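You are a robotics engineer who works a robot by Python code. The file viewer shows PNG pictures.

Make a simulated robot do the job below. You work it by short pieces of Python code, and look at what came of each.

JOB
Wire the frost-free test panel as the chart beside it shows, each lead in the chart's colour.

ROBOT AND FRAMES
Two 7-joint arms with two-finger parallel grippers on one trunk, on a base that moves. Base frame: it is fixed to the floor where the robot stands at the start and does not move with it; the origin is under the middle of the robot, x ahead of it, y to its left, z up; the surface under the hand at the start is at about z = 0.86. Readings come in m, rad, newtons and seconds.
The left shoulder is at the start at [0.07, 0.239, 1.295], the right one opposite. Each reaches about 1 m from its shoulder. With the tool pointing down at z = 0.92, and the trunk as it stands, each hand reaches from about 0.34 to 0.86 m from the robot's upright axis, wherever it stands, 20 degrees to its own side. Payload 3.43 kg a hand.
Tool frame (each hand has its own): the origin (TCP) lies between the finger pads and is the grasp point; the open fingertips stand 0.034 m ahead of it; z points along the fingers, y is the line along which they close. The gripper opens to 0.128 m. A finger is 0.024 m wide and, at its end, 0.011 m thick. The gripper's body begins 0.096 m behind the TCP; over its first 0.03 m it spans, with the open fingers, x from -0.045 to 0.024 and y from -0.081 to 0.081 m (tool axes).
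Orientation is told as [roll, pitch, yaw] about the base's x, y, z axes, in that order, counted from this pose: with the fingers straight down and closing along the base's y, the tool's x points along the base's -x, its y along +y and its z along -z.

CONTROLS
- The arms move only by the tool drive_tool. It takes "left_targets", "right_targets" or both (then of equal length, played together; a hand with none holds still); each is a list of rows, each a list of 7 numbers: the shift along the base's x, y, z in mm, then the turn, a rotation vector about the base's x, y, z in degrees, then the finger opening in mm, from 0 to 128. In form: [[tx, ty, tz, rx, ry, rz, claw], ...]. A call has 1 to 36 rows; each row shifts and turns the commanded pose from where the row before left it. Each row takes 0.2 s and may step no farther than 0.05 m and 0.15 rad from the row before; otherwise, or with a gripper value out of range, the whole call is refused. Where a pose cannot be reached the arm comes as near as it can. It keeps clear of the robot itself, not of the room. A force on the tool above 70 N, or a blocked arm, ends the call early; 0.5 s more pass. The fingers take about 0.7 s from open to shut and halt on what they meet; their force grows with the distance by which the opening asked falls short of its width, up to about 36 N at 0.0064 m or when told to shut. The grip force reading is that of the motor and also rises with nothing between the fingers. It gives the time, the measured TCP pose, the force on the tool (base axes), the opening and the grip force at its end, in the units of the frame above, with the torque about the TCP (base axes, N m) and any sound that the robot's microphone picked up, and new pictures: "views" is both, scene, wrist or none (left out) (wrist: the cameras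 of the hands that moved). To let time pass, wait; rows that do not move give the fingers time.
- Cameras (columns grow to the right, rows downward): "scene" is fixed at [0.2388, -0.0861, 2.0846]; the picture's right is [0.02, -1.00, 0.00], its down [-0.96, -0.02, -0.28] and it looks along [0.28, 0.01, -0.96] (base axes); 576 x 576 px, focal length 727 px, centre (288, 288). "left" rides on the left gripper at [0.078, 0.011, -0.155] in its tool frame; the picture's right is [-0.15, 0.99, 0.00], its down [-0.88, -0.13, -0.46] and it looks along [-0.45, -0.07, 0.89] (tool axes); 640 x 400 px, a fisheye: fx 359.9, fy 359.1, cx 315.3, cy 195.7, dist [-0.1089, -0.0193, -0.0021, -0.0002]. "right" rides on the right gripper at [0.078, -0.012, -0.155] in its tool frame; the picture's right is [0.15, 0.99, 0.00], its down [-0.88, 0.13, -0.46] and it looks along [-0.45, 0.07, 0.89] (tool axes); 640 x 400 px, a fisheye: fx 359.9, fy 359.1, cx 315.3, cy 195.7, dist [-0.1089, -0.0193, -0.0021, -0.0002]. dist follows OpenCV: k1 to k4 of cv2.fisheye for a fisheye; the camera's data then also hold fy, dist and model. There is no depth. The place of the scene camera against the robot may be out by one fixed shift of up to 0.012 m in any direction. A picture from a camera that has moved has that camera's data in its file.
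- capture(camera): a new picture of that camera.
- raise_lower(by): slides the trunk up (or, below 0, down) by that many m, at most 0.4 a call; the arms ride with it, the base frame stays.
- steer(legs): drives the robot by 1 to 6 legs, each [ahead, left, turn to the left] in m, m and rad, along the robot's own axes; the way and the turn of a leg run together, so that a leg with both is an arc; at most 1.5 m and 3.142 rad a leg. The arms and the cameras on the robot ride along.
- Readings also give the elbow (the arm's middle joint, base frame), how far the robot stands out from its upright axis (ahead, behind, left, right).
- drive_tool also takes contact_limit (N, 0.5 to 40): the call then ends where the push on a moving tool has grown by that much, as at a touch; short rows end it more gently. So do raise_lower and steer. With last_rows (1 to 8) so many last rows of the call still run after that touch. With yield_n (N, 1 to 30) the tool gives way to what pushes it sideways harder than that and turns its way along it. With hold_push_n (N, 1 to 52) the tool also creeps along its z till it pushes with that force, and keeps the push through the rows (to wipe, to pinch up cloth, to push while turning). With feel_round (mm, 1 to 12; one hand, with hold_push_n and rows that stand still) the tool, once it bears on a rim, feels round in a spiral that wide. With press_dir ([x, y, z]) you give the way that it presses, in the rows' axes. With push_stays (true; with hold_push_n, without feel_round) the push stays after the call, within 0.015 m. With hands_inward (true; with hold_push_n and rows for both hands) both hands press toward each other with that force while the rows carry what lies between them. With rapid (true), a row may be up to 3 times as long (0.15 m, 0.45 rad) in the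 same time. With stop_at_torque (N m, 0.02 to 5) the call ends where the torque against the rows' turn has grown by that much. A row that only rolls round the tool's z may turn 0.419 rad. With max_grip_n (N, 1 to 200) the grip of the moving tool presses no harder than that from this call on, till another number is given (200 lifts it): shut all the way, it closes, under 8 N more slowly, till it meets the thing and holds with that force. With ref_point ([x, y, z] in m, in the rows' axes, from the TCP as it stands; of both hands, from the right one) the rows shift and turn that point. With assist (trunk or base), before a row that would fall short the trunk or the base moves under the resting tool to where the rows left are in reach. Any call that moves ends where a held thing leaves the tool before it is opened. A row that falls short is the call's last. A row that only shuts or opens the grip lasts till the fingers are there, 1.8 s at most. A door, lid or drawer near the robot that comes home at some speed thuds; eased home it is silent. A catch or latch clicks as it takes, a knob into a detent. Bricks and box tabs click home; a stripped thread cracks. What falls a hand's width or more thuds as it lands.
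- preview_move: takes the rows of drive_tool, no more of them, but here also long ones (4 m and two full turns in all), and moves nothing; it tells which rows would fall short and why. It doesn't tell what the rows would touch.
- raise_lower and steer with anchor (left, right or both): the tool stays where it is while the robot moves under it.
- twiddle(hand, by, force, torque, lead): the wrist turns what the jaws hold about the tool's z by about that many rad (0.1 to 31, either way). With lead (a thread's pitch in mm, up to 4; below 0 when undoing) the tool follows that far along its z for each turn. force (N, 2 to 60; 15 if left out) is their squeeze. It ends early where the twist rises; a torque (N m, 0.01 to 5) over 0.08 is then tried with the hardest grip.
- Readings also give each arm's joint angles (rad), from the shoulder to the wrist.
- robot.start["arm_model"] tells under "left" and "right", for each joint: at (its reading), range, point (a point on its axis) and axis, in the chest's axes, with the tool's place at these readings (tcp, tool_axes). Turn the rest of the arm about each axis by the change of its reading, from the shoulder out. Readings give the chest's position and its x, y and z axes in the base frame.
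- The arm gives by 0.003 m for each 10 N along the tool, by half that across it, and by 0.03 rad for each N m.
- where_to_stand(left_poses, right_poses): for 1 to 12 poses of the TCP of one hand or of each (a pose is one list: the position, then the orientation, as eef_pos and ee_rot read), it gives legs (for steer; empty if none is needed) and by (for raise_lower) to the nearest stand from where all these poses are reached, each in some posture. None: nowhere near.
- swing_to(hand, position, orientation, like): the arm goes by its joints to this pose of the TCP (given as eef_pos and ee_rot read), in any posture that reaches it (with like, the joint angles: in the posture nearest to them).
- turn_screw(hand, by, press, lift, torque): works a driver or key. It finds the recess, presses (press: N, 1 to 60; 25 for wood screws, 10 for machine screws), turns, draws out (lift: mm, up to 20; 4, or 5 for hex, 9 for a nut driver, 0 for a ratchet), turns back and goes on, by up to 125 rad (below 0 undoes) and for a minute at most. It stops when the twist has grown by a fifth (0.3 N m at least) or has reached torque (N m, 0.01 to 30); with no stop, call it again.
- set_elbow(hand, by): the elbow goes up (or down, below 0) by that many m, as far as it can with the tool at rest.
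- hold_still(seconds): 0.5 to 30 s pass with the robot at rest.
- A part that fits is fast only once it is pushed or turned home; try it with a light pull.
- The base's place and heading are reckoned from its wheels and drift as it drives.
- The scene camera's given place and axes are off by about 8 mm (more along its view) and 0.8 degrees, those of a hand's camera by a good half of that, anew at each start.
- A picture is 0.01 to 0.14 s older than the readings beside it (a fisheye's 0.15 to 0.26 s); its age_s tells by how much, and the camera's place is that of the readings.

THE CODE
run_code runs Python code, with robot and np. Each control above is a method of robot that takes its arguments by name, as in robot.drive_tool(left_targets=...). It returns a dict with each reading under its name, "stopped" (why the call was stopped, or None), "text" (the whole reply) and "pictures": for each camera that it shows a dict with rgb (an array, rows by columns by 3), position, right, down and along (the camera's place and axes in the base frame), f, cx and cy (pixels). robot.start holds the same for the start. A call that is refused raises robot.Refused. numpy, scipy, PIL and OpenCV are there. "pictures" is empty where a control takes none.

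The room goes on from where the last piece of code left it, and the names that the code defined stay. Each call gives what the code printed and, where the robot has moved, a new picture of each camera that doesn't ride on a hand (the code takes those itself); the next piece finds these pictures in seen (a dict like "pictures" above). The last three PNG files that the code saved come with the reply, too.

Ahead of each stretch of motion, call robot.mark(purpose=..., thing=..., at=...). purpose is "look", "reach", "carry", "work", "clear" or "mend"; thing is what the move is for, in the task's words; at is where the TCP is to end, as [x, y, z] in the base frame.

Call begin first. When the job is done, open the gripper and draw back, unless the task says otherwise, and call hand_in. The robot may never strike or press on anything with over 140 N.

Request:
begin()

```text
The code runs in /workdir/runs/start0.
time_s: 0.0
left_eef_pos: [0.3274, 0.158, 1.4121]
left_ee_rot: [-0.002, 0.002, 0.001]
left_force: [0.0, 0.7, 0.4]
left_torque: [0.02, -0.01, -0.06]
left_width: 0.128
left_grasp_force: 0.0
left_joint angles: [2.36, 0.672, -1.36, 2.108, 2.482, -1.784, 1.614]
left_elbow: [0.3131, 0.4792, 1.5504]
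right_eef_pos: [0.3398, -0.1255, 1.4179]
right_ee_rot: [0.001, 0.002, -0.001]
right_force: [-0.1, -0.1, 0.1]
right_torque: [0.02, 0.05, 0.03]
right_width: 0.1278
right_grasp_force: 0.0
right_joint angles: [2.046, 0.473, -0.956, 2.044, -0.737, 2.007, -1.234]
right_elbow: [0.411, -0.4125, 1.491]
trunk travel left (down, up): [-0.775, 0.165]
robot x, y, heading: [0.0004, -0.0025, -0.001]
stands out: [0.5, 0.299, 0.556, 0.492]
chest position: [0.0046, 0.0001, 1.2946]
chest axes: [[1.0, 0.0, -0.0032], [0.0, 1.0, -0.0003], [0.0032, 0.0003, 1.0]]
at 0 s; pictures: scene
```

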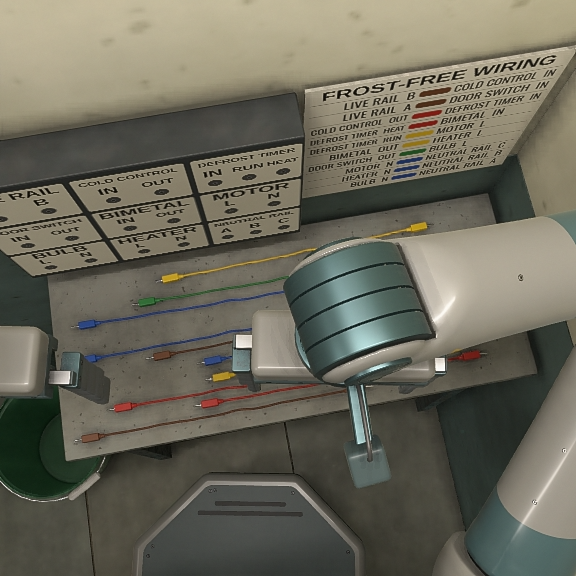

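```python
from PIL import Image
import cv2, json
print(robot.start.keys())
print(robot.start['text'])
for k,v in robot.start.items():
    if k not in('pictures','text'): print(k, v)
P={}
for c in ['scene','left','right']:
    r=robot.capture(camera=c)
    p=r['pictures'][c]; P[c]=p
    print(c,{k:(v if k!='rgb' else v.shape) for k,v in p.items()})
    im=Image.fromarray(p['rgb']); im.resize((im.width*2,im.height*2),Image.LANCZOS).save(f'{c}0.png')
```

```text
dict_keys(['stopped', 'text', 'time_s', 'left_eef_pos', 'left_ee_rot', 'left_force', 'left_torque', 'left_width', 'left_grasp_force', 'left_joint angles', 'left_elbow', 'right_eef_pos', 'right_ee_rot', 'right_force', 'right_torque', 'right_width', 'right_grasp_force', 'right_joint angles', 'right_elbow', 'trunk travel left (down, up)', 'robot x, y, heading', 'stands out', 'chest position', 'chest axes', 'pictures', 'arm_model'])
time_s: 0.0
left_eef_pos: [0.3274, 0.158, 1.4121]
left_ee_rot: [-0.002, 0.002, 0.001]
left_force: [0.0, 0.7, 0.4]
left_torque: [0.02, -0.01, -0.06]
left_width: 0.128
left_grasp_force: 0.0
left_joint angles: [2.36, 0.672, -1.36, 2.108, 2.482, -1.784, 1.614]
left_elbow: [0.3131, 0.4792, 1.5504]
right_eef_pos: [0.3398, -0.1255, 1.4179]
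right_ee_rot: [0.001, 0.002, -0.001]
right_force: [-0.1, -0.1, 0.1]
right_torque: [0.02, 0.05, 0.03]
right_width: 0.1278
right_grasp_force: 0.0
right_joint angles: [2.046, 0.473, -0.956, 2.044, -0.737, 2.007, -1.234]
right_elbow: [0.411, -0.4125, 1.491]
trunk travel left (down, up): [-0.775, 0.165]
robot x, y, heading: [0.0004, -0.0025, -0.001]
stands out: [0.5, 0.299, 0.556, 0.492]
chest position: [0.0046, 0.0001, 1.2946]
chest axes: [[1.0, 0.0, -0.0032], [0.0, 1.0, -0.0003], [0.0032, 0.0003, 1.0]]
stopped None
time_s 0.0
left_eef_pos [0.3274, 0.158, 1.4121]
left_ee_rot [-0.002, 0.002, 0.001]
left_force [0.0, 0.7, 0.4]
left_torque [0.02, -0.01, -0.06]
left_width 0.128
left_grasp_force 0.0
left_joint angles [2.36, 0.672, -1.36, 2.108, 2.482, -1.784, 1.614]
left_elbow [0.3131, 0.4792, 1.5504]
right_eef_pos [0.3398, -0.1255, 1.4179]
right_ee_rot [0.001, 0.002, -0.001]
right_force [-0.1, -0.1, 0.1]
right_torque [0.02, 0.05, 0.03]
right_width 0.1278
right_grasp_force 0.0
right_joint angles [2.046, 0.473, -0.956, 2.044, -0.737, 2.007, -1.234]
right_elbow [0.411, -0.4125, 1.491]
trunk travel left (down, up) [-0.775, 0.165]
robot x, y, heading [0.0004, -0.0025, -0.001]
stands out [0.5, 0.299, 0.556, 0.492]
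chest position [0.0046, 0.0001, 1.2946]
chest axes [[1.0, 0.0, -0.0032], [0.0, 1.0, -0.0003], [0.0032, 0.0003, 1.0]]
arm_model {'left': {'at': [2.36038, 0.67213, -1.35944, 2.10871, 2.48273, -1.78425, 1.61373], 'range': [[-1.15192, 2.96706], [-0.40143, 2.56563], [-2.56563, 2.56563], [0.03491, 2.51327], [-2.86234, 2.86234], [-2.00713, 2.00713], [-3.00197, 3.00197]], 'point': [[0.0658, 0.163, 0.0006], [0.0658, 0.2391, 0.0006], [0.1364, 0.3191, 0.0723], [0.3102, 0.4808, 0.2584], [0.3256, 0.3803, 0.3067], [0.3158, 0.1569, 0.3555], [0.3162, 0.1568, 0.3005]], 'axis': [[0.0, -1.0, -0.0003], [-0.7123, -0.0002, 0.7019], [-0.5493, -0.6225, -0.5575], [0.7881, -0.164, -0.5933], [0.0428, 0.9761, -0.213], [-0.9991, 0.0424, -0.0062], [-0.0061, 0.0014, 1.0]], 'slides': [False, False, False, False, False, False, False], 'tcp': [0.3173, 0.1566, 0.1195], 'tool_axes': [[-1.0, -0.0005, -0.0061], [-0.0005, 1.0, -0.0014], [0.0061, -0.0014, -1.0]]}, 'right': {'at': [2.04465, 0.47281, -0.95696, 2.04465, -0.73705, 2.00626, -1.23412], 'range': [[-1.15192, 2.96706], [-0.40143, 2.56563], [-2.56563, 2.56563], [0.03491, 2.51327], [-2.86234, 2.86234], [-2.00713, 2.00713], [-3.00197, 3.00197]], 'point': [[0.0658, -0.1636, 0.0005], [0.0658, -0.2398, 0.0005], [0.1675, -0.2983, 0.053], [0.4068, -0.4111, 0.1979], [0.3982, -0.3214, 0.2653], [0.3291, -0.1256, 0.3617], [0.3294, -0.1256, 0.3067]], 'axis': [[0.0, -1.0, -0.0003], [0.4592, 0.0002, -0.8883], [0.7909, -0.4555, 0.4087], [-0.6084, -0.5129, 0.6056], [-0.3019, 0.8553, 0.4211], [-0.9438, -0.3305, -0.0054], [0.0053, 0.001, -1.0]], 'slides': [False, False, False, False, False, False, False], 'tcp': [0.3304, -0.1254, 0.1257], 'tool_axes': [[-1.0, -0.0001, -0.0053], [-0.0001, 1.0, 0.001], [0.0053, 0.001, -1.0]]}}
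scene {'position': array([ 0.2388, -0.0861,  2.0846]), 'right': array([ 0.0198, -0.9998,  0.    ]), 'down': array([-0.9612, -0.0191, -0.275 ]), 'along': array([ 0.275 ,  0.0055, -0.9614]), 'f': 727.1, 'cx': 288.0, 'cy': 288.0, 'age_s': 0.02, 'rgb': (576, 576, 3)}
left {'position': array([0.2488, 0.1692, 1.567 ]), 'right': array([1.469e-01, 9.891e-01, 4.000e-04]), 'down': array([ 0.8801, -0.1309,  0.4563]), 'along': array([ 0.4513, -0.0668, -0.8898]), 'f': 359.9, 'cx': 315.3, 'cy': 195.7, 'fy': 359.1, 'dist': array([-0.1089, -0.0193, -0.0021, -0.0002]), 'model': 'fisheye', 'age_s': 0.176, 'rgb': (400, 640, 3)}
right {'position': array([ 0.2635, -0.1367,  1.5725]), 'right': array([-1.481e-01,  9.890e-01, -1.000e-04]), 'down': array([0.8803, 0.1319, 0.4557]), 'along': array([ 0.4506,  0.0674, -0.8902]), 'f': 359.9, 'cx': 315.3, 'cy': 195.7, 'fy': 359.1, 'dist': array([-0.1089, -0.0193, -0.0021, -0.0002]), 'model': 'fisheye', 'age_s': 0.234, 'rgb': (400, 640, 3)}
at 0 s; pictures: scene0.png, left0.png, right0.png
```

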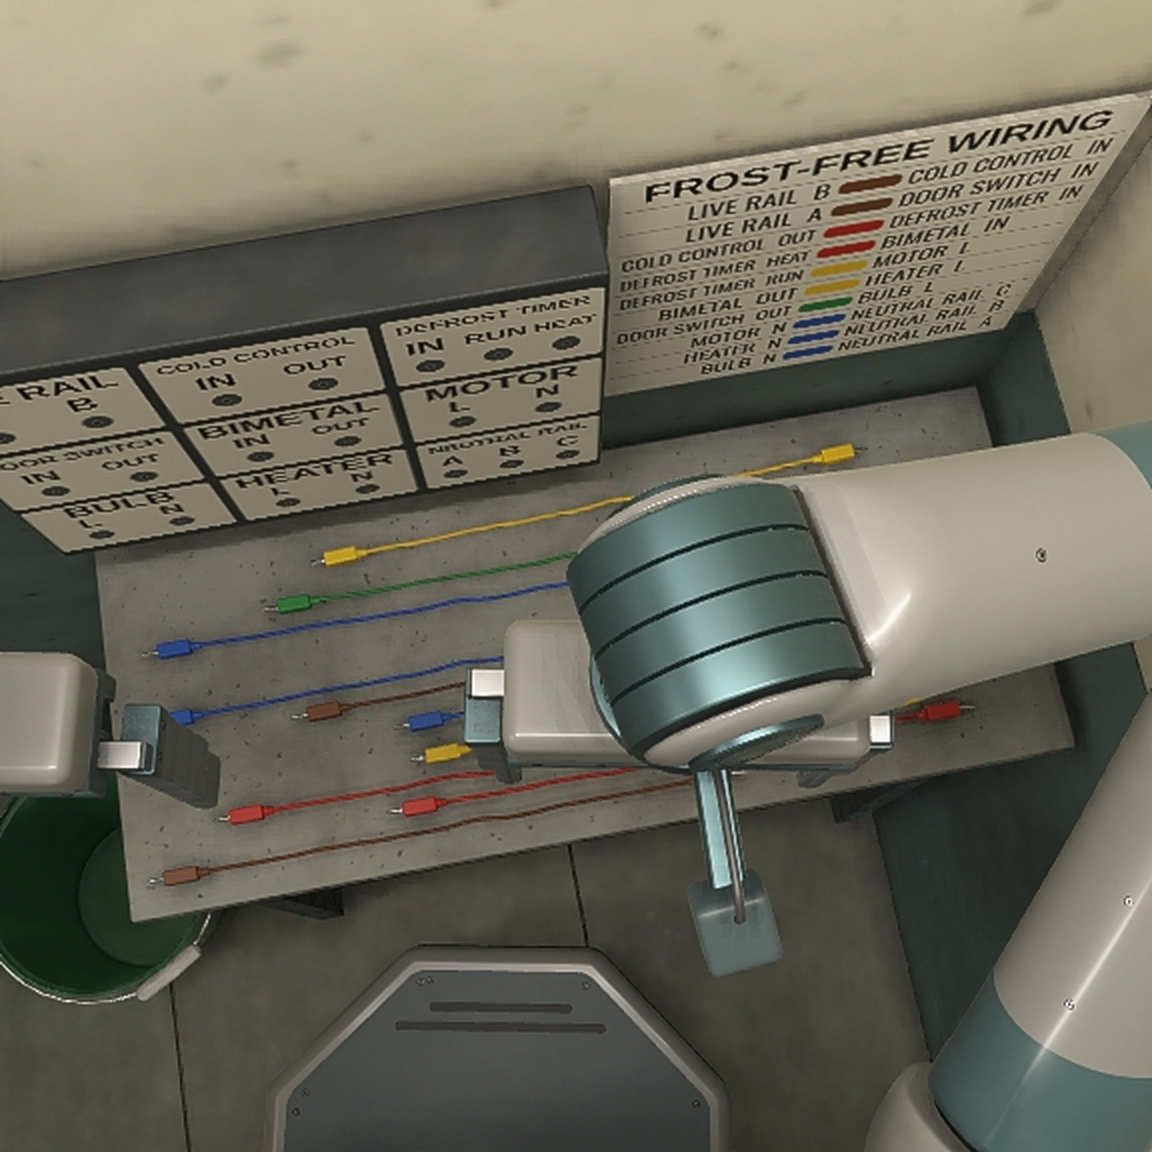

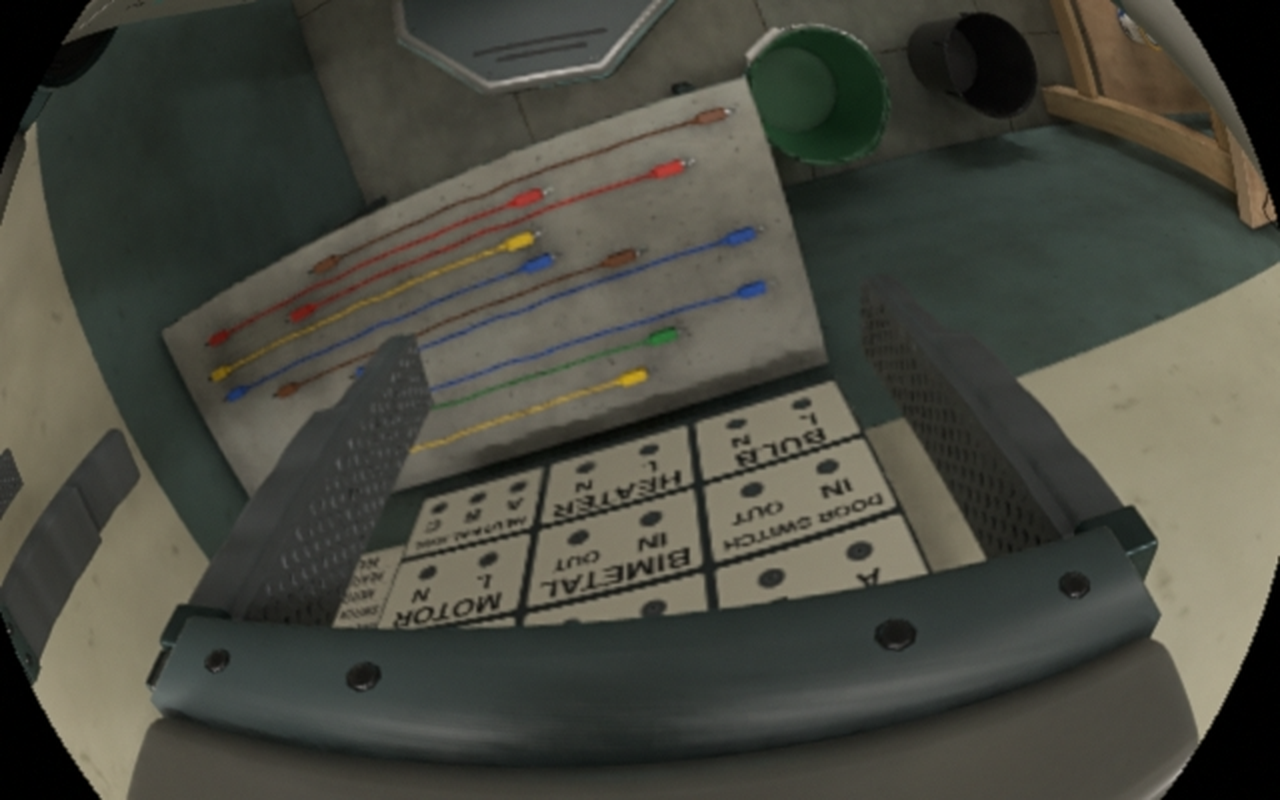

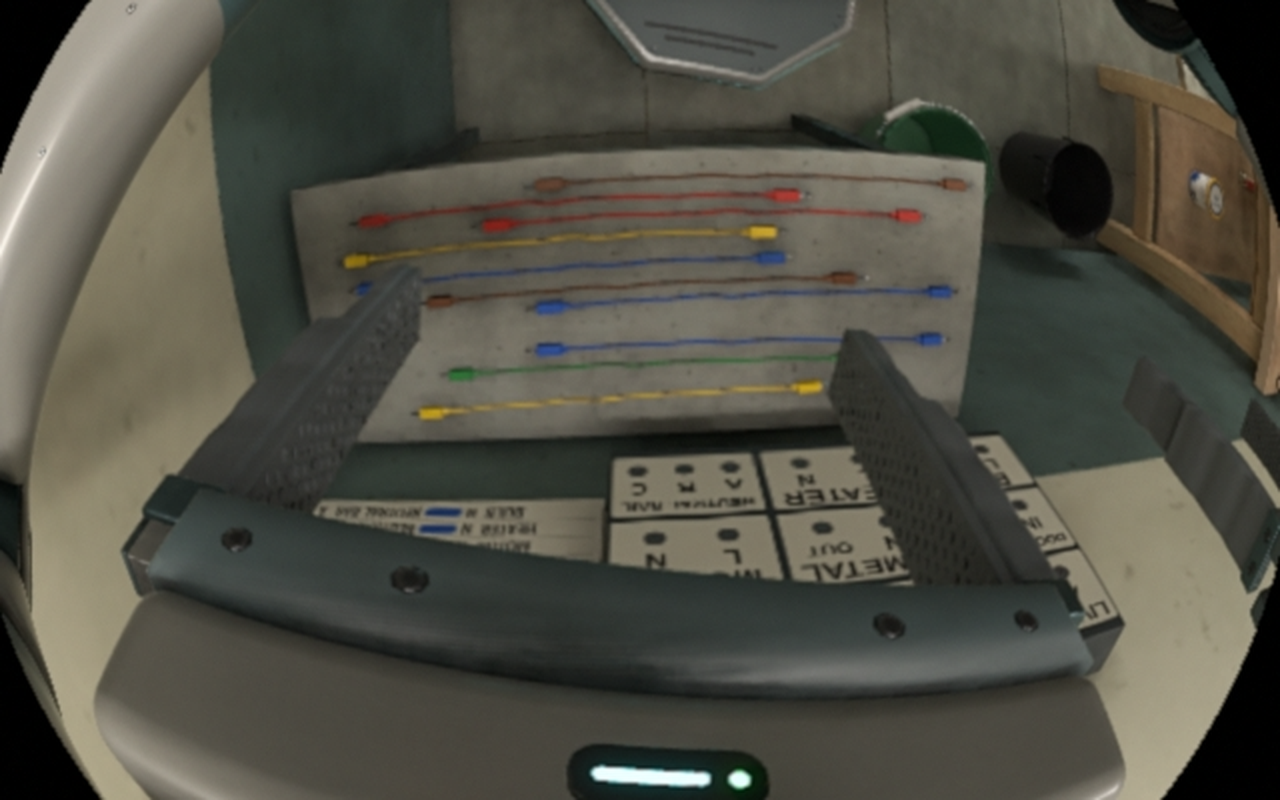

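```python
def crop(p,box,s,name,rot=False):
    im=Image.fromarray(p['rgb']).crop(box); im=im.resize((im.width*s,im.height*s),Image.BICUBIC)
    if rot: im=im.rotate(180)
    im.save(name)
crop(P['scene'],(296,40,576,210),5,'a.png')
crop(P['scene'],(0,120,310,290),5,'b.png')
crop(P['scene'],(50,250,290,460),6,'c.png')
```

```text
at 0 s; pictures: a.png, b.png, c.png
```

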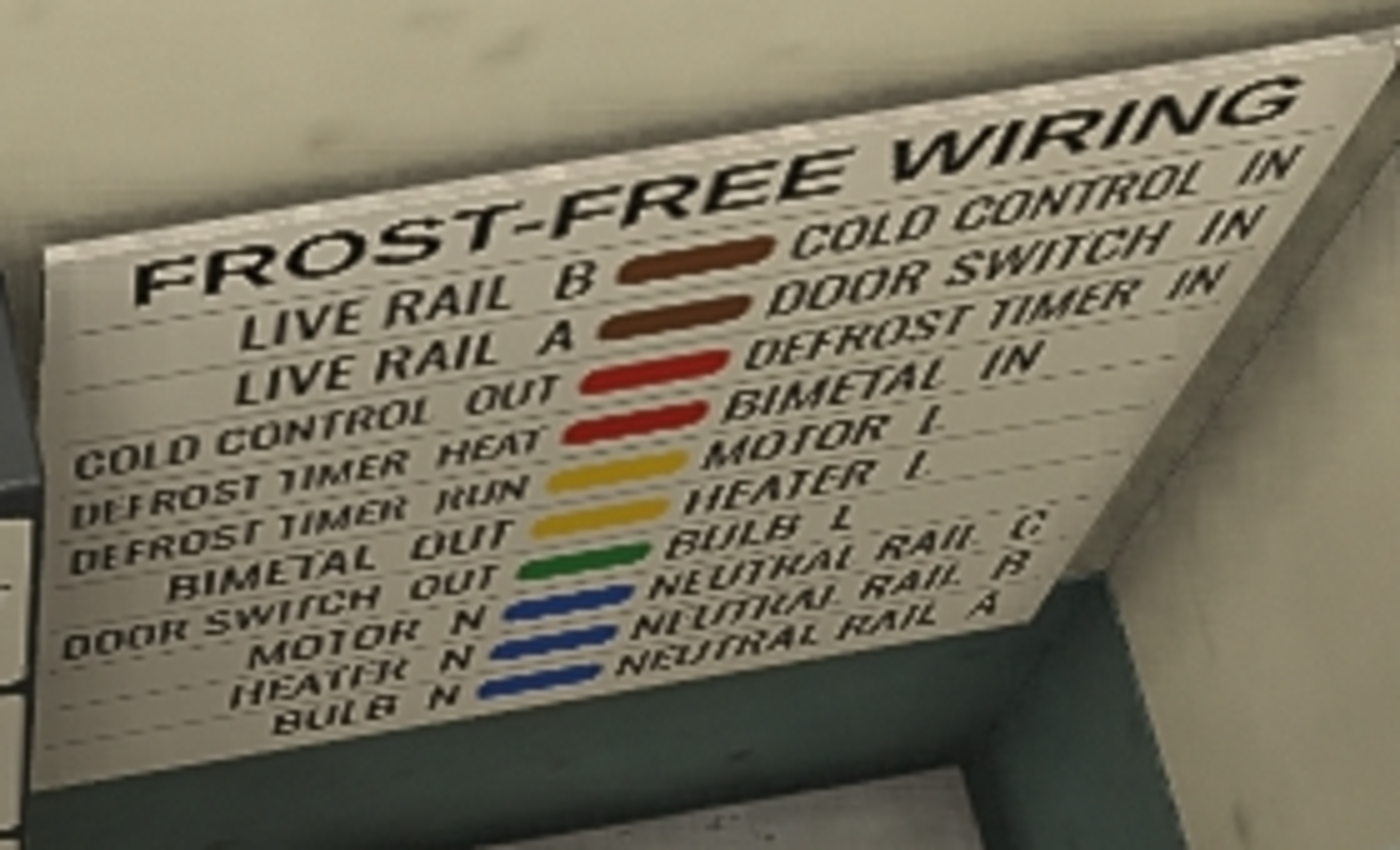

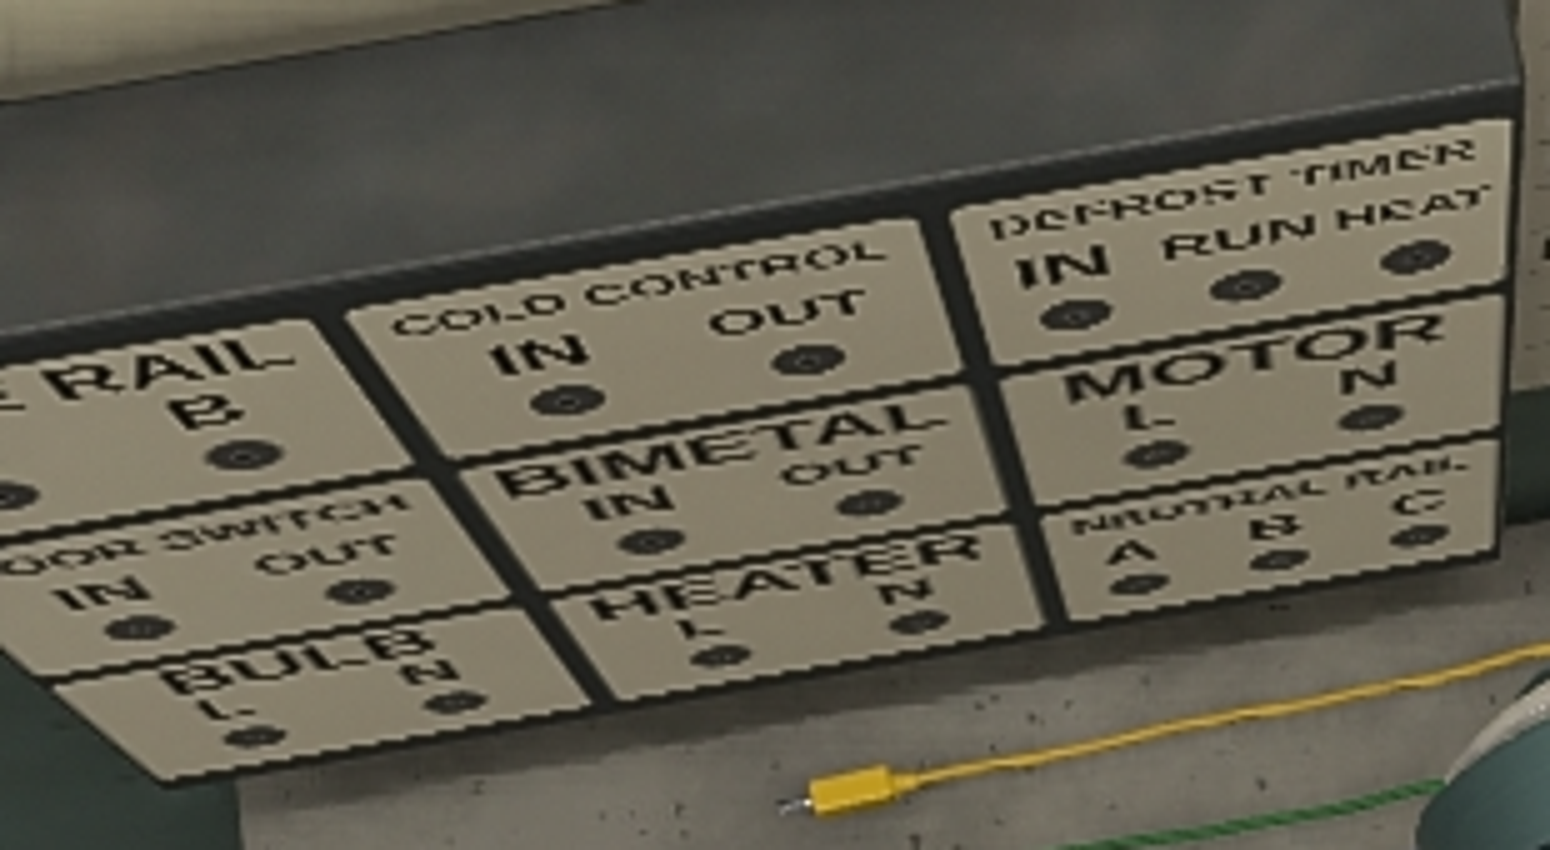

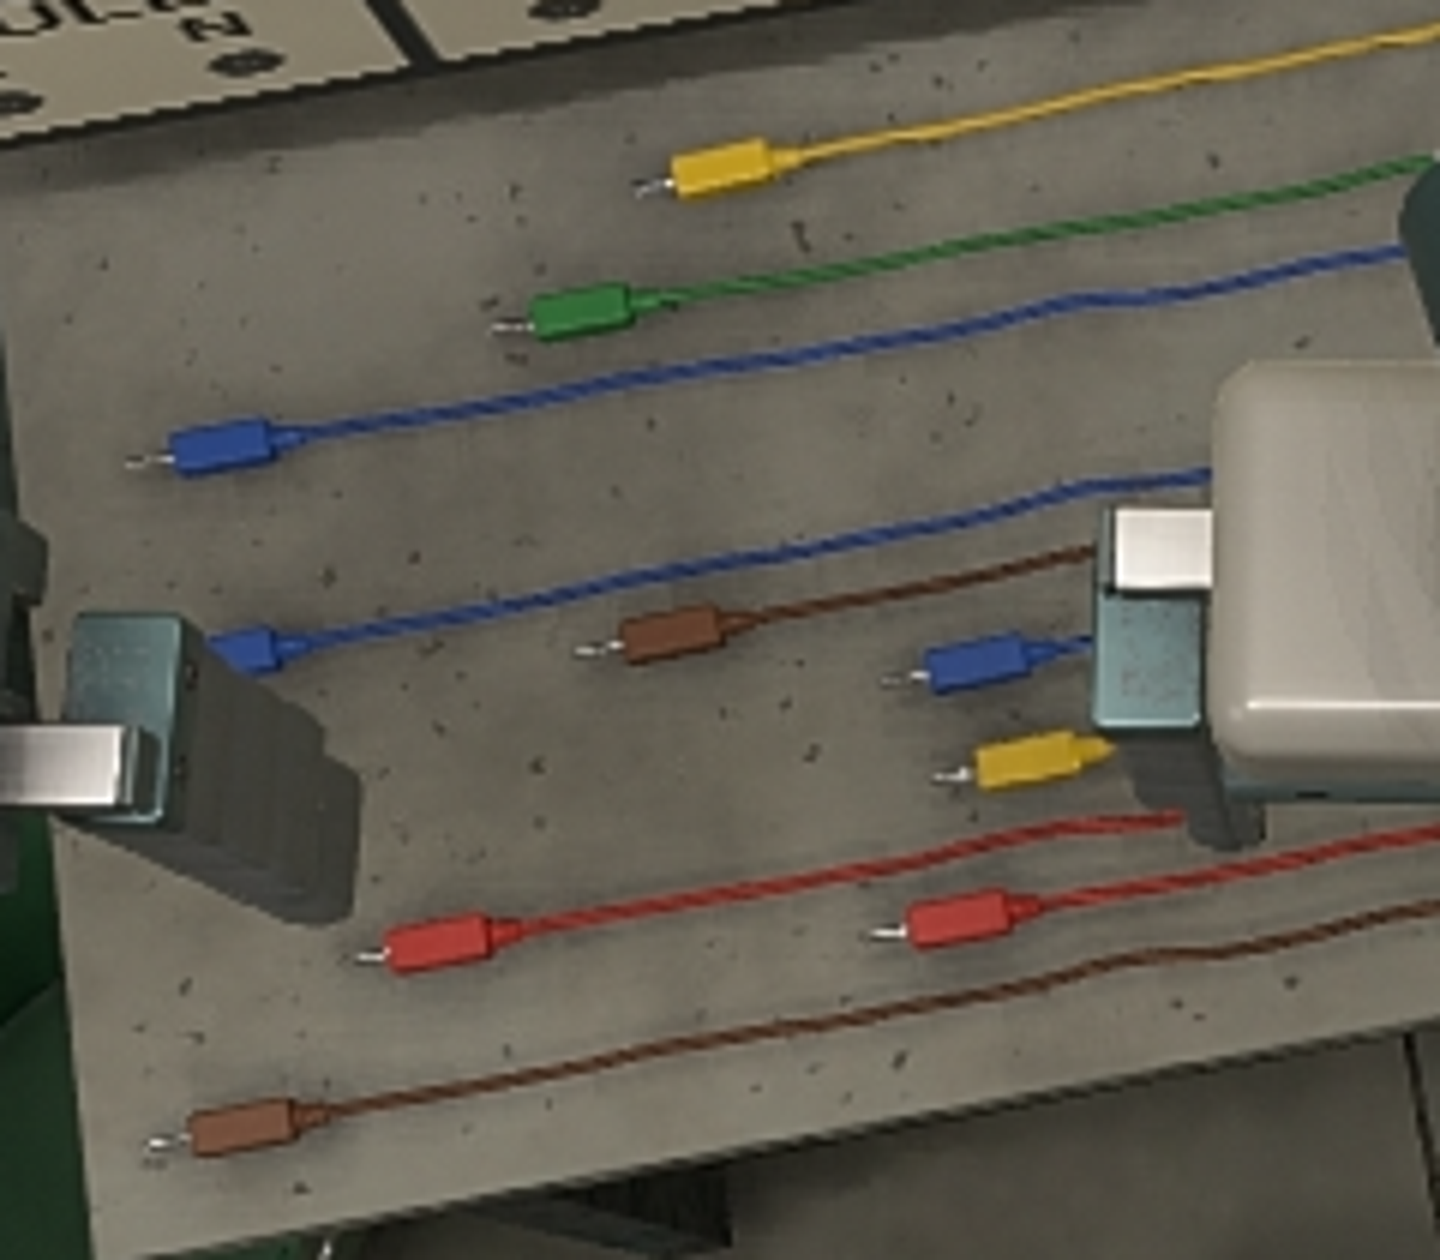

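```python
from scipy.spatial.transform import Rotation as Rot
from scipy.optimize import least_squares
np.set_printoptions(precision=4,suppress=True,linewidth=160)
def camR(p):
    M=np.array([p['right'],p['down'],p['along']],float).T
    u,s,vt=np.linalg.svd(M); return u@vt
def ray(p,uv):
    uv=np.array(uv,float)
    if 'dist' in p:
        x=(uv[0]-p['cx'])/p['f']; y=(uv[1]-p['cy'])/p['fy']; td=np.hypot(x,y); k=p['dist']; t=td
        for i in range(30):
            f=t*(1+k[0]*t**2+k[1]*t**4+k[2]*t**6+k[3]*t**8)-td
            df=1+3*k[0]*t**2+5*k[1]*t**4+7*k[2]*t**6+9*k[3]*t**8
            t-=f/df
        d=np.array([np.sin(t)*x/max(td,1e-9),np.sin(t)*y/max(td,1e-9),np.cos(t)])
    else:
        d=np.array([(uv[0]-p['cx'])/p['f'],(uv[1]-p['cy'])/p['f'],1]); d/=np.linalg.norm(d)
    return np.array(p['position'],float),camR(p)@d
def proj(p,X):
    X=np.array(X,float); c=(X-np.array(p['position']))@camR(p)
    if 'dist' in p:
        r=np.hypot(c[...,0],c[...,1]); t=np.arctan2(r,c[...,2]); k=p['dist']
        td=t*(1+k[0]*t**2+k[1]*t**4+k[2]*t**6+k[3]*t**8); r=np.maximum(r,1e-12)
        return np.stack([p['cx']+p['f']*td*c[...,0]/r,p['cy']+p['fy']*td*c[...,1]/r],-1)
    return np.stack([p['cx']+p['f']*c[...,0]/c[...,2],p['cy']+p['f']*c[...,1]/c[...,2]],-1)
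def tri(obs):
    A=np.zeros((3,3));b=np.zeros(3)
    for p,uv in obs:
        o,d=ray(p,uv); M=np.eye(3)-np.outer(d,d); A+=M;b+=M@o
    X=np.linalg.solve(A,b)
    return X,[np.round(proj(p,X)-uv,1) for p,uv in obs]
def onz(p,uv,z):
    o,d=ray(p,uv); return o+d*(z-o[2])/d[2]
S,L,R=P['scene'],P['left'],P['right']
def h(u,v): return (u/2-0.25,v/2-0.25)
def sb(u,v): return (u/5-0.5,v/5+120-0.5)
sock_s=dict(LA=sb(2,497),LB=sb(245,454),CI=sb(567,400),CO=sb(808,359),TI=sb(1076,315),TR=sb(1245,285),TH=sb(1414,257),
 DI=sb(139,628),DO=sb(359,591),BI=sb(650,541),BO=sb(870,503),ML=sb(1155,454),MN=sb(1371,417),
 UL=sb(254,736),UN=sb(455,702),HL=sb(720,656),HN=sb(918,621),NA=sb(1139,584),NB=sb(1279,560),NC=sb(1418,535))
sock_l=dict(LA=h(860,551),LB=h(771,578),CI=h(654,609),DI=h(827,467),DO=h(752,490),BI=h(650,519),BO=h(578,537),ML=h(488,559),MN=h(428,573),UL=h(801,404),UN=h(736,424),HL=h(649,450),HN=h(586,468),NA=h(518,487),NB=h(478,498),NC=h(439,508))
sock_r=dict(NC=h(637,471),NB=h(684,469),NA=h(730,467),HN=h(800,463),MN=h(655,539),ML=h(728,535),BO=h(822,528),UL=h(982,450),DI=h(1020,505))
for k in sock_s:
    o=[(S,sock_s[k])]
    if k in sock_l:o.append((L,sock_l[k]))
    if k in sock_r:o.append((R,sock_r[k]))
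    if len(o)>1: print(k,*tri(o))
print('plugs')
for n,s,l,r in [('br1',h(181,876),h(711,116),h(954,184)),('r2',h(246,815),h(667,169),h(908,216)),('r1',h(420,806),h(526,198),h(787,196)),('y1',h(443,753),h(517,242),h(762,232)),('b1',h(426,721),h(538,263),h(771,258)),('br2',h(324,712),h(621,258),h(843,278)),('b3',h(174,649),h(752,290),h(931,340)),('y2',h(340,556),h(634,378),h(808,387)),('r1r',h(942,711),h(219,338),h(374,220))]:
    print(n,*tri([(S,s),(L,l),(R,r)]))
print('bench')
for s in [(132,921),(1074,747),(977,388),(97,560)]: print(onz(S,h(*s),0.86))
```

```text
LA [0.5683 0.2813 1.2196] [array([4.3, 1.6]), array([3.6, 1.1])]
LB [0.5794 0.2198 1.221 ] [array([4.6, 2.5]), array([4.2, 1.9])]
CI [0.5943 0.1392 1.2219] [array([4.2, 3.3]), array([4.1, 2.6])]
DI [0.5708 0.2845 1.1059] [array([4.9, 2.8]), array([ 3.6, -1.1]), array([-0.2,  2.7])]
DO [0.5787 0.2204 1.119 ] [array([3.8, 2.7]), array([3.5, 2.1])]
BI [0.5929 0.1389 1.1221] [array([3.8, 3.6]), array([3.6, 2.8])]
BO [0.6079 0.0785 1.1104] [array([4.5, 5. ]), array([3.8, 0.7]), array([-0.2,  3. ])]
ML [ 0.6223 -0.0022  1.1127] [array([4.2, 5.8]), array([3.7, 1.2]), array([-0.2,  3.1])]
MN [ 0.6341 -0.0626  1.1131] [array([3.4, 6.1]), array([3.5, 1.4]), array([-0.7,  3.1])]
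UL [0.5706 0.2844 1.0026] [array([4.3, 3.1]), array([ 3.2, -0.2]), array([-0.2,  2.2])]
UN [0.5789 0.2204 1.0164] [array([3.3, 2.9]), array([3. , 2.1])]
HL [0.5941 0.1397 1.0177] [array([3.1, 3.4]), array([2.9, 2.6])]
HN [0.6083 0.0794 1.0066] [array([3.9, 4.8]), array([3.2, 0.7]), array([-0.1,  2.8])]
NA [0.6202 0.011  1.009 ] [array([3.6, 5.3]), array([3.1, 1.1]), array([-0.2,  2.9])]
NB [ 0.6288 -0.0322  1.0086] [array([3.3, 5.6]), array([3. , 1.2]), array([-0.3,  2.9])]
NC [ 0.6368 -0.0759  1.0095] [array([3.4, 6.1]), array([3.1, 1.6]), array([-0.3,  2.9])]
plugs
br1 [0.3216 0.2439 0.8372] [array([2.7, 3. ]), array([1.6, 1. ]), array([0.6, 1.2])]
r2 [0.3727 0.1916 0.8431] [array([3. , 3.2]), array([1.8, 1.3]), array([0.7, 1.1])]
r1 [0.3799 0.0448 0.8551] [array([2. , 4.3]), array([1.3, 2. ]), array([0.6, 1.2])]
y1 [0.425  0.0269 0.8531] [array([2.4, 4.5]), array([1.6, 1.8]), array([0.6, 1.6])]
b1 [0.4534 0.0436 0.8464] [array([2.3, 4.4]), array([1.7, 1.7]), array([0.4, 1.6])]
br2 [0.4614 0.1312 0.8431] [array([3. , 3.7]), array([1.9, 1.1]), array([0.5, 1.6])]
b3 [0.5172 0.2675 0.8363] [array([3.4, 3. ]), array([2.3, 0.4]), array([0.1, 1.6])]
y2 [0.6032 0.1256 0.8387] [array([3.9, 3.7]), array([2.4, 0.5]), array([0.4, 2.1])]
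r1r [ 0.468  -0.3961  0.8434] [array([-0.5,  6.3]), array([1.4, 2.5]), array([-1.7,  1.5])]
bench
[0.2879 0.2796 0.86  ]
[ 0.4472 -0.5036  0.86  ]
[ 0.7746 -0.4398  0.86  ]
[0.5958 0.3424 0.86  ]
at 0 s; pictures: none, as the robot has not moved
```

```python
def refine_dark(p,uv,r=5):
    g=p['rgb'].astype(float).mean(2); u,v=uv
    for it in range(3):
        x0,y0=int(round(u)),int(round(v))
        ys,xs=np.mgrid[max(y0-r-3,0):y0+r+4,max(x0-r-4,0):x0+r+5]
        sub=g[ys,xs]; bg=np.percentile(sub,75); m=(sub<bg*0.72).astype(np.uint8)
        n,lab=cv2.connectedComponents(m); l=lab[y0-ys[0,0],x0-xs[0,0]]
        if l==0: return uv
        w=(lab==l); 
        if w.sum()>170: return uv
        u=xs[w].mean(); v=ys[w].mean()
    return (u,v) if np.hypot(u-uv[0],v-uv[1])<1.5 else uv
names=list(sock_s)
def sock_uv(k,q):
    # q: module pitch, row pitch, half spacing(2), spacing(3)
    mp,rp,h2,s3=q
    tab=dict(LA=(0,2,-h2),LB=(0,2,h2),CI=(1,2,-h2),CO=(1,2,h2),TI=(2,2,-s3),TR=(2,2,0),TH=(2,2,s3),DI=(0,1,-h2),DO=(0,1,h2),BI=(1,1,-h2),BO=(1,1,h2),ML=(2,1,-h2),MN=(2,1,h2),UL=(0,0,-h2),UN=(0,0,h2),HL=(1,0,-h2),HN=(1,0,h2),NA=(2,0,-s3),NB=(2,0,0),NC=(2,0,s3))
    c,r,o=tab[k]; return (c-1)*mp+o,r*rp
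def adj(p,e):
    q=dict(p); Rm=camR(p); R2=Rm@Rot.from_rotvec(e[3:]).as_matrix()
    q['position']=np.array(p['position'])+Rm@e[:3]; q['right'],q['down'],q['along']=R2.T; return q
plug0={'br1':(h(181,876),h(711,116),h(954,184)),'r2':(h(246,815),h(667,169),h(908,216)),'r1':(h(420,806),h(526,198),h(787,196)),'y1':(h(443,753),h(517,242),h(762,232)),'b1':(h(426,721),h(538,263),h(771,258)),'br2':(h(324,712),h(621,258),h(843,278)),'b3':(h(174,649),h(752,290),h(931,340)),'y2':(h(340,556),h(634,378),h(808,387)),'r1r':(h(942,711),h(219,338),h(374,220)),'y2r':(h(838,454),None,h(431,413)),'g':(h(294,603),h(662,336),None),'br1r':(None,h(327,264),h(551,185)),'r2r':(None,h(302,313),h(497,225)),'y1r':(None,h(221,374),h(356,261)),'br2r':(None,h(287,390),h(440,301)),'b2':(None,h(741,236),h(940,292))}
obs_s=[(i,k,refine_dark(c,d[k])) for i,(c,d) in enumerate([(S,sock_s),(L,sock_l),(R,sock_r)]) for k in d if not(i==0 and k=='LA')]
pk=list(plug0)
def unpack(x): return x[:18].reshape(3,6),x[18:21],x[21],x[22:26],x[26],x[27:].reshape(-1,2)
def sockX(k,o,yaw,q):
    u,v=sock_uv(k,q); return o+u*np.array([np.sin(yaw),-np.cos(yaw),0])+np.array([0,0,v])
def res(x):
    E,o,yaw,q,zb,pp=unpack(x); C=[adj(c,e) for c,e in zip((S,L,R),E)]; r=[]
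    for i,k,uv in obs_s: r+=list((proj(C[i],sockX(k,o,yaw,q))-uv)/0.4)
    for j,k in enumerate(pk):
        for i in range(3):
            if plug0[k][i] is not None: r+=list((proj(C[i],[*pp[j],zb])-plug0[k][i])/0.6)
    r+=list(E[0]/[.008,.008,.012,.01,.01,.01])+list(E[1]/[.003,.003,.004,.006,.006,.006])+list(E[2]/[.003,.003,.004,.006,.006,.006])+[(zb-0.868)/0.006]
    return np.array(r)
x0=np.r_[np.zeros(18),0.6,0.11,1.02,0.195,0.145,0.1,0.031,0.044,0.868,np.array([onz(R if plug0[k][2] else S,plug0[k][2] or plug0[k][0],0.868)[:2] for k in pk]).ravel()]
sol=least_squares(res,x0,loss='soft_l1'); E,o,yaw,q,zb,pp=unpack(sol.x)
print(E,o,np.degrees(yaw),q,zb,np.sqrt(np.mean(sol.fun**2)))
C0=[adj(c,e) for c,e in zip((S,L,R),E)]
N=np.array([np.cos(yaw),np.sin(yaw),0]);U=np.array([np.sin(yaw),-np.cos(yaw),0]);Z=np.array([0,0,1.])
O=o.copy()
def toP(X): X=np.array(X)-O; return np.array([X@U,X@N,X[...,2]+O[2]]).T   # u right, d into the wall (0 = face), z
def frP(u,d,z): return np.array([O[0],O[1],0])+np.multiply.outer(u,U)+np.multiply.outer(d,N)+np.multiply.outer(z,Z)
for j,k in enumerate(pk): print(k,toP([*pp[j],zb]))
def topview(p,z,u0=-0.28,u1=0.68,d0=-0.32,d1=0.12,s=1600,grid=True):
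    uu,dd=np.meshgrid(np.arange(u0,u1,1/s),np.arange(d1,d0,-1/s))
    uv=proj(p,frP(uu,dd,np.full_like(uu,z))).astype(np.float32)
    im=cv2.remap(p['rgb'],uv[...,0],uv[...,1],cv2.INTER_CUBIC)
    if grid:
        for u in np.arange(np.ceil(u0*20)/20,u1,0.05):
            x=int((u-u0)*s); cv2.line(im,(x,0),(x,8),(255,255,255),1); cv2.putText(im,'%.2f'%u,(x-14,20),0,0.4,(255,255,255),1)
        for d in np.arange(np.ceil(d0*20)/20,d1,0.05):
            y=int((d1-d)*s); cv2.line(im,(0,y),(8,y),(255,255,255),1); cv2.putText(im,'%.2f'%d,(10,y+4),0,0.4,(255,255,255),1)
    return im
Image.fromarray(topview(C0[2],zb)).save('a.png');Image.fromarray(topview(C0[0],zb)).save('b.png')
```

```text
[[-0.0001  0.0043  0.0187 -0.0081  0.0039  0.0085]
 [-0.0008 -0.0011  0.0018 -0.0039 -0.0025 -0.0073]
 [ 0.0006  0.0033 -0.0084  0.0005 -0.0006  0.0012]] [0.5898 0.1038 1.0247] 11.002061084317083 [0.1406 0.1006 0.0302 0.0431] 0.8644747711024784 0.4569315892417746
br1 [-0.1791 -0.2426  0.8645]
r2 [-0.1211 -0.2031  0.8645]
r1 [ 0.0199 -0.2216  0.8645]
y1 [ 0.0457 -0.1818  0.8645]
b1 [ 0.0353 -0.1529  0.8645]
br2 [-0.0469 -0.1298  0.8645]
b3 [-0.1646 -0.0537  0.8645]
y2 [-0.0148  0.0025  0.8645]
r1r [ 0.4592 -0.222   0.8645]
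y2r [0.427  0.0162 0.8645]
g [-0.0594 -0.0328  0.8645]
br1r [ 0.2598 -0.2407  0.8645]
r2r [ 0.3195 -0.2017  0.8645]
y1r [ 0.4858 -0.1775  0.8645]
br2r [ 0.3929 -0.1216  0.8645]
b2 [-0.1698 -0.1136  0.8645]
at 0 s; pictures: a.png, b.png
```

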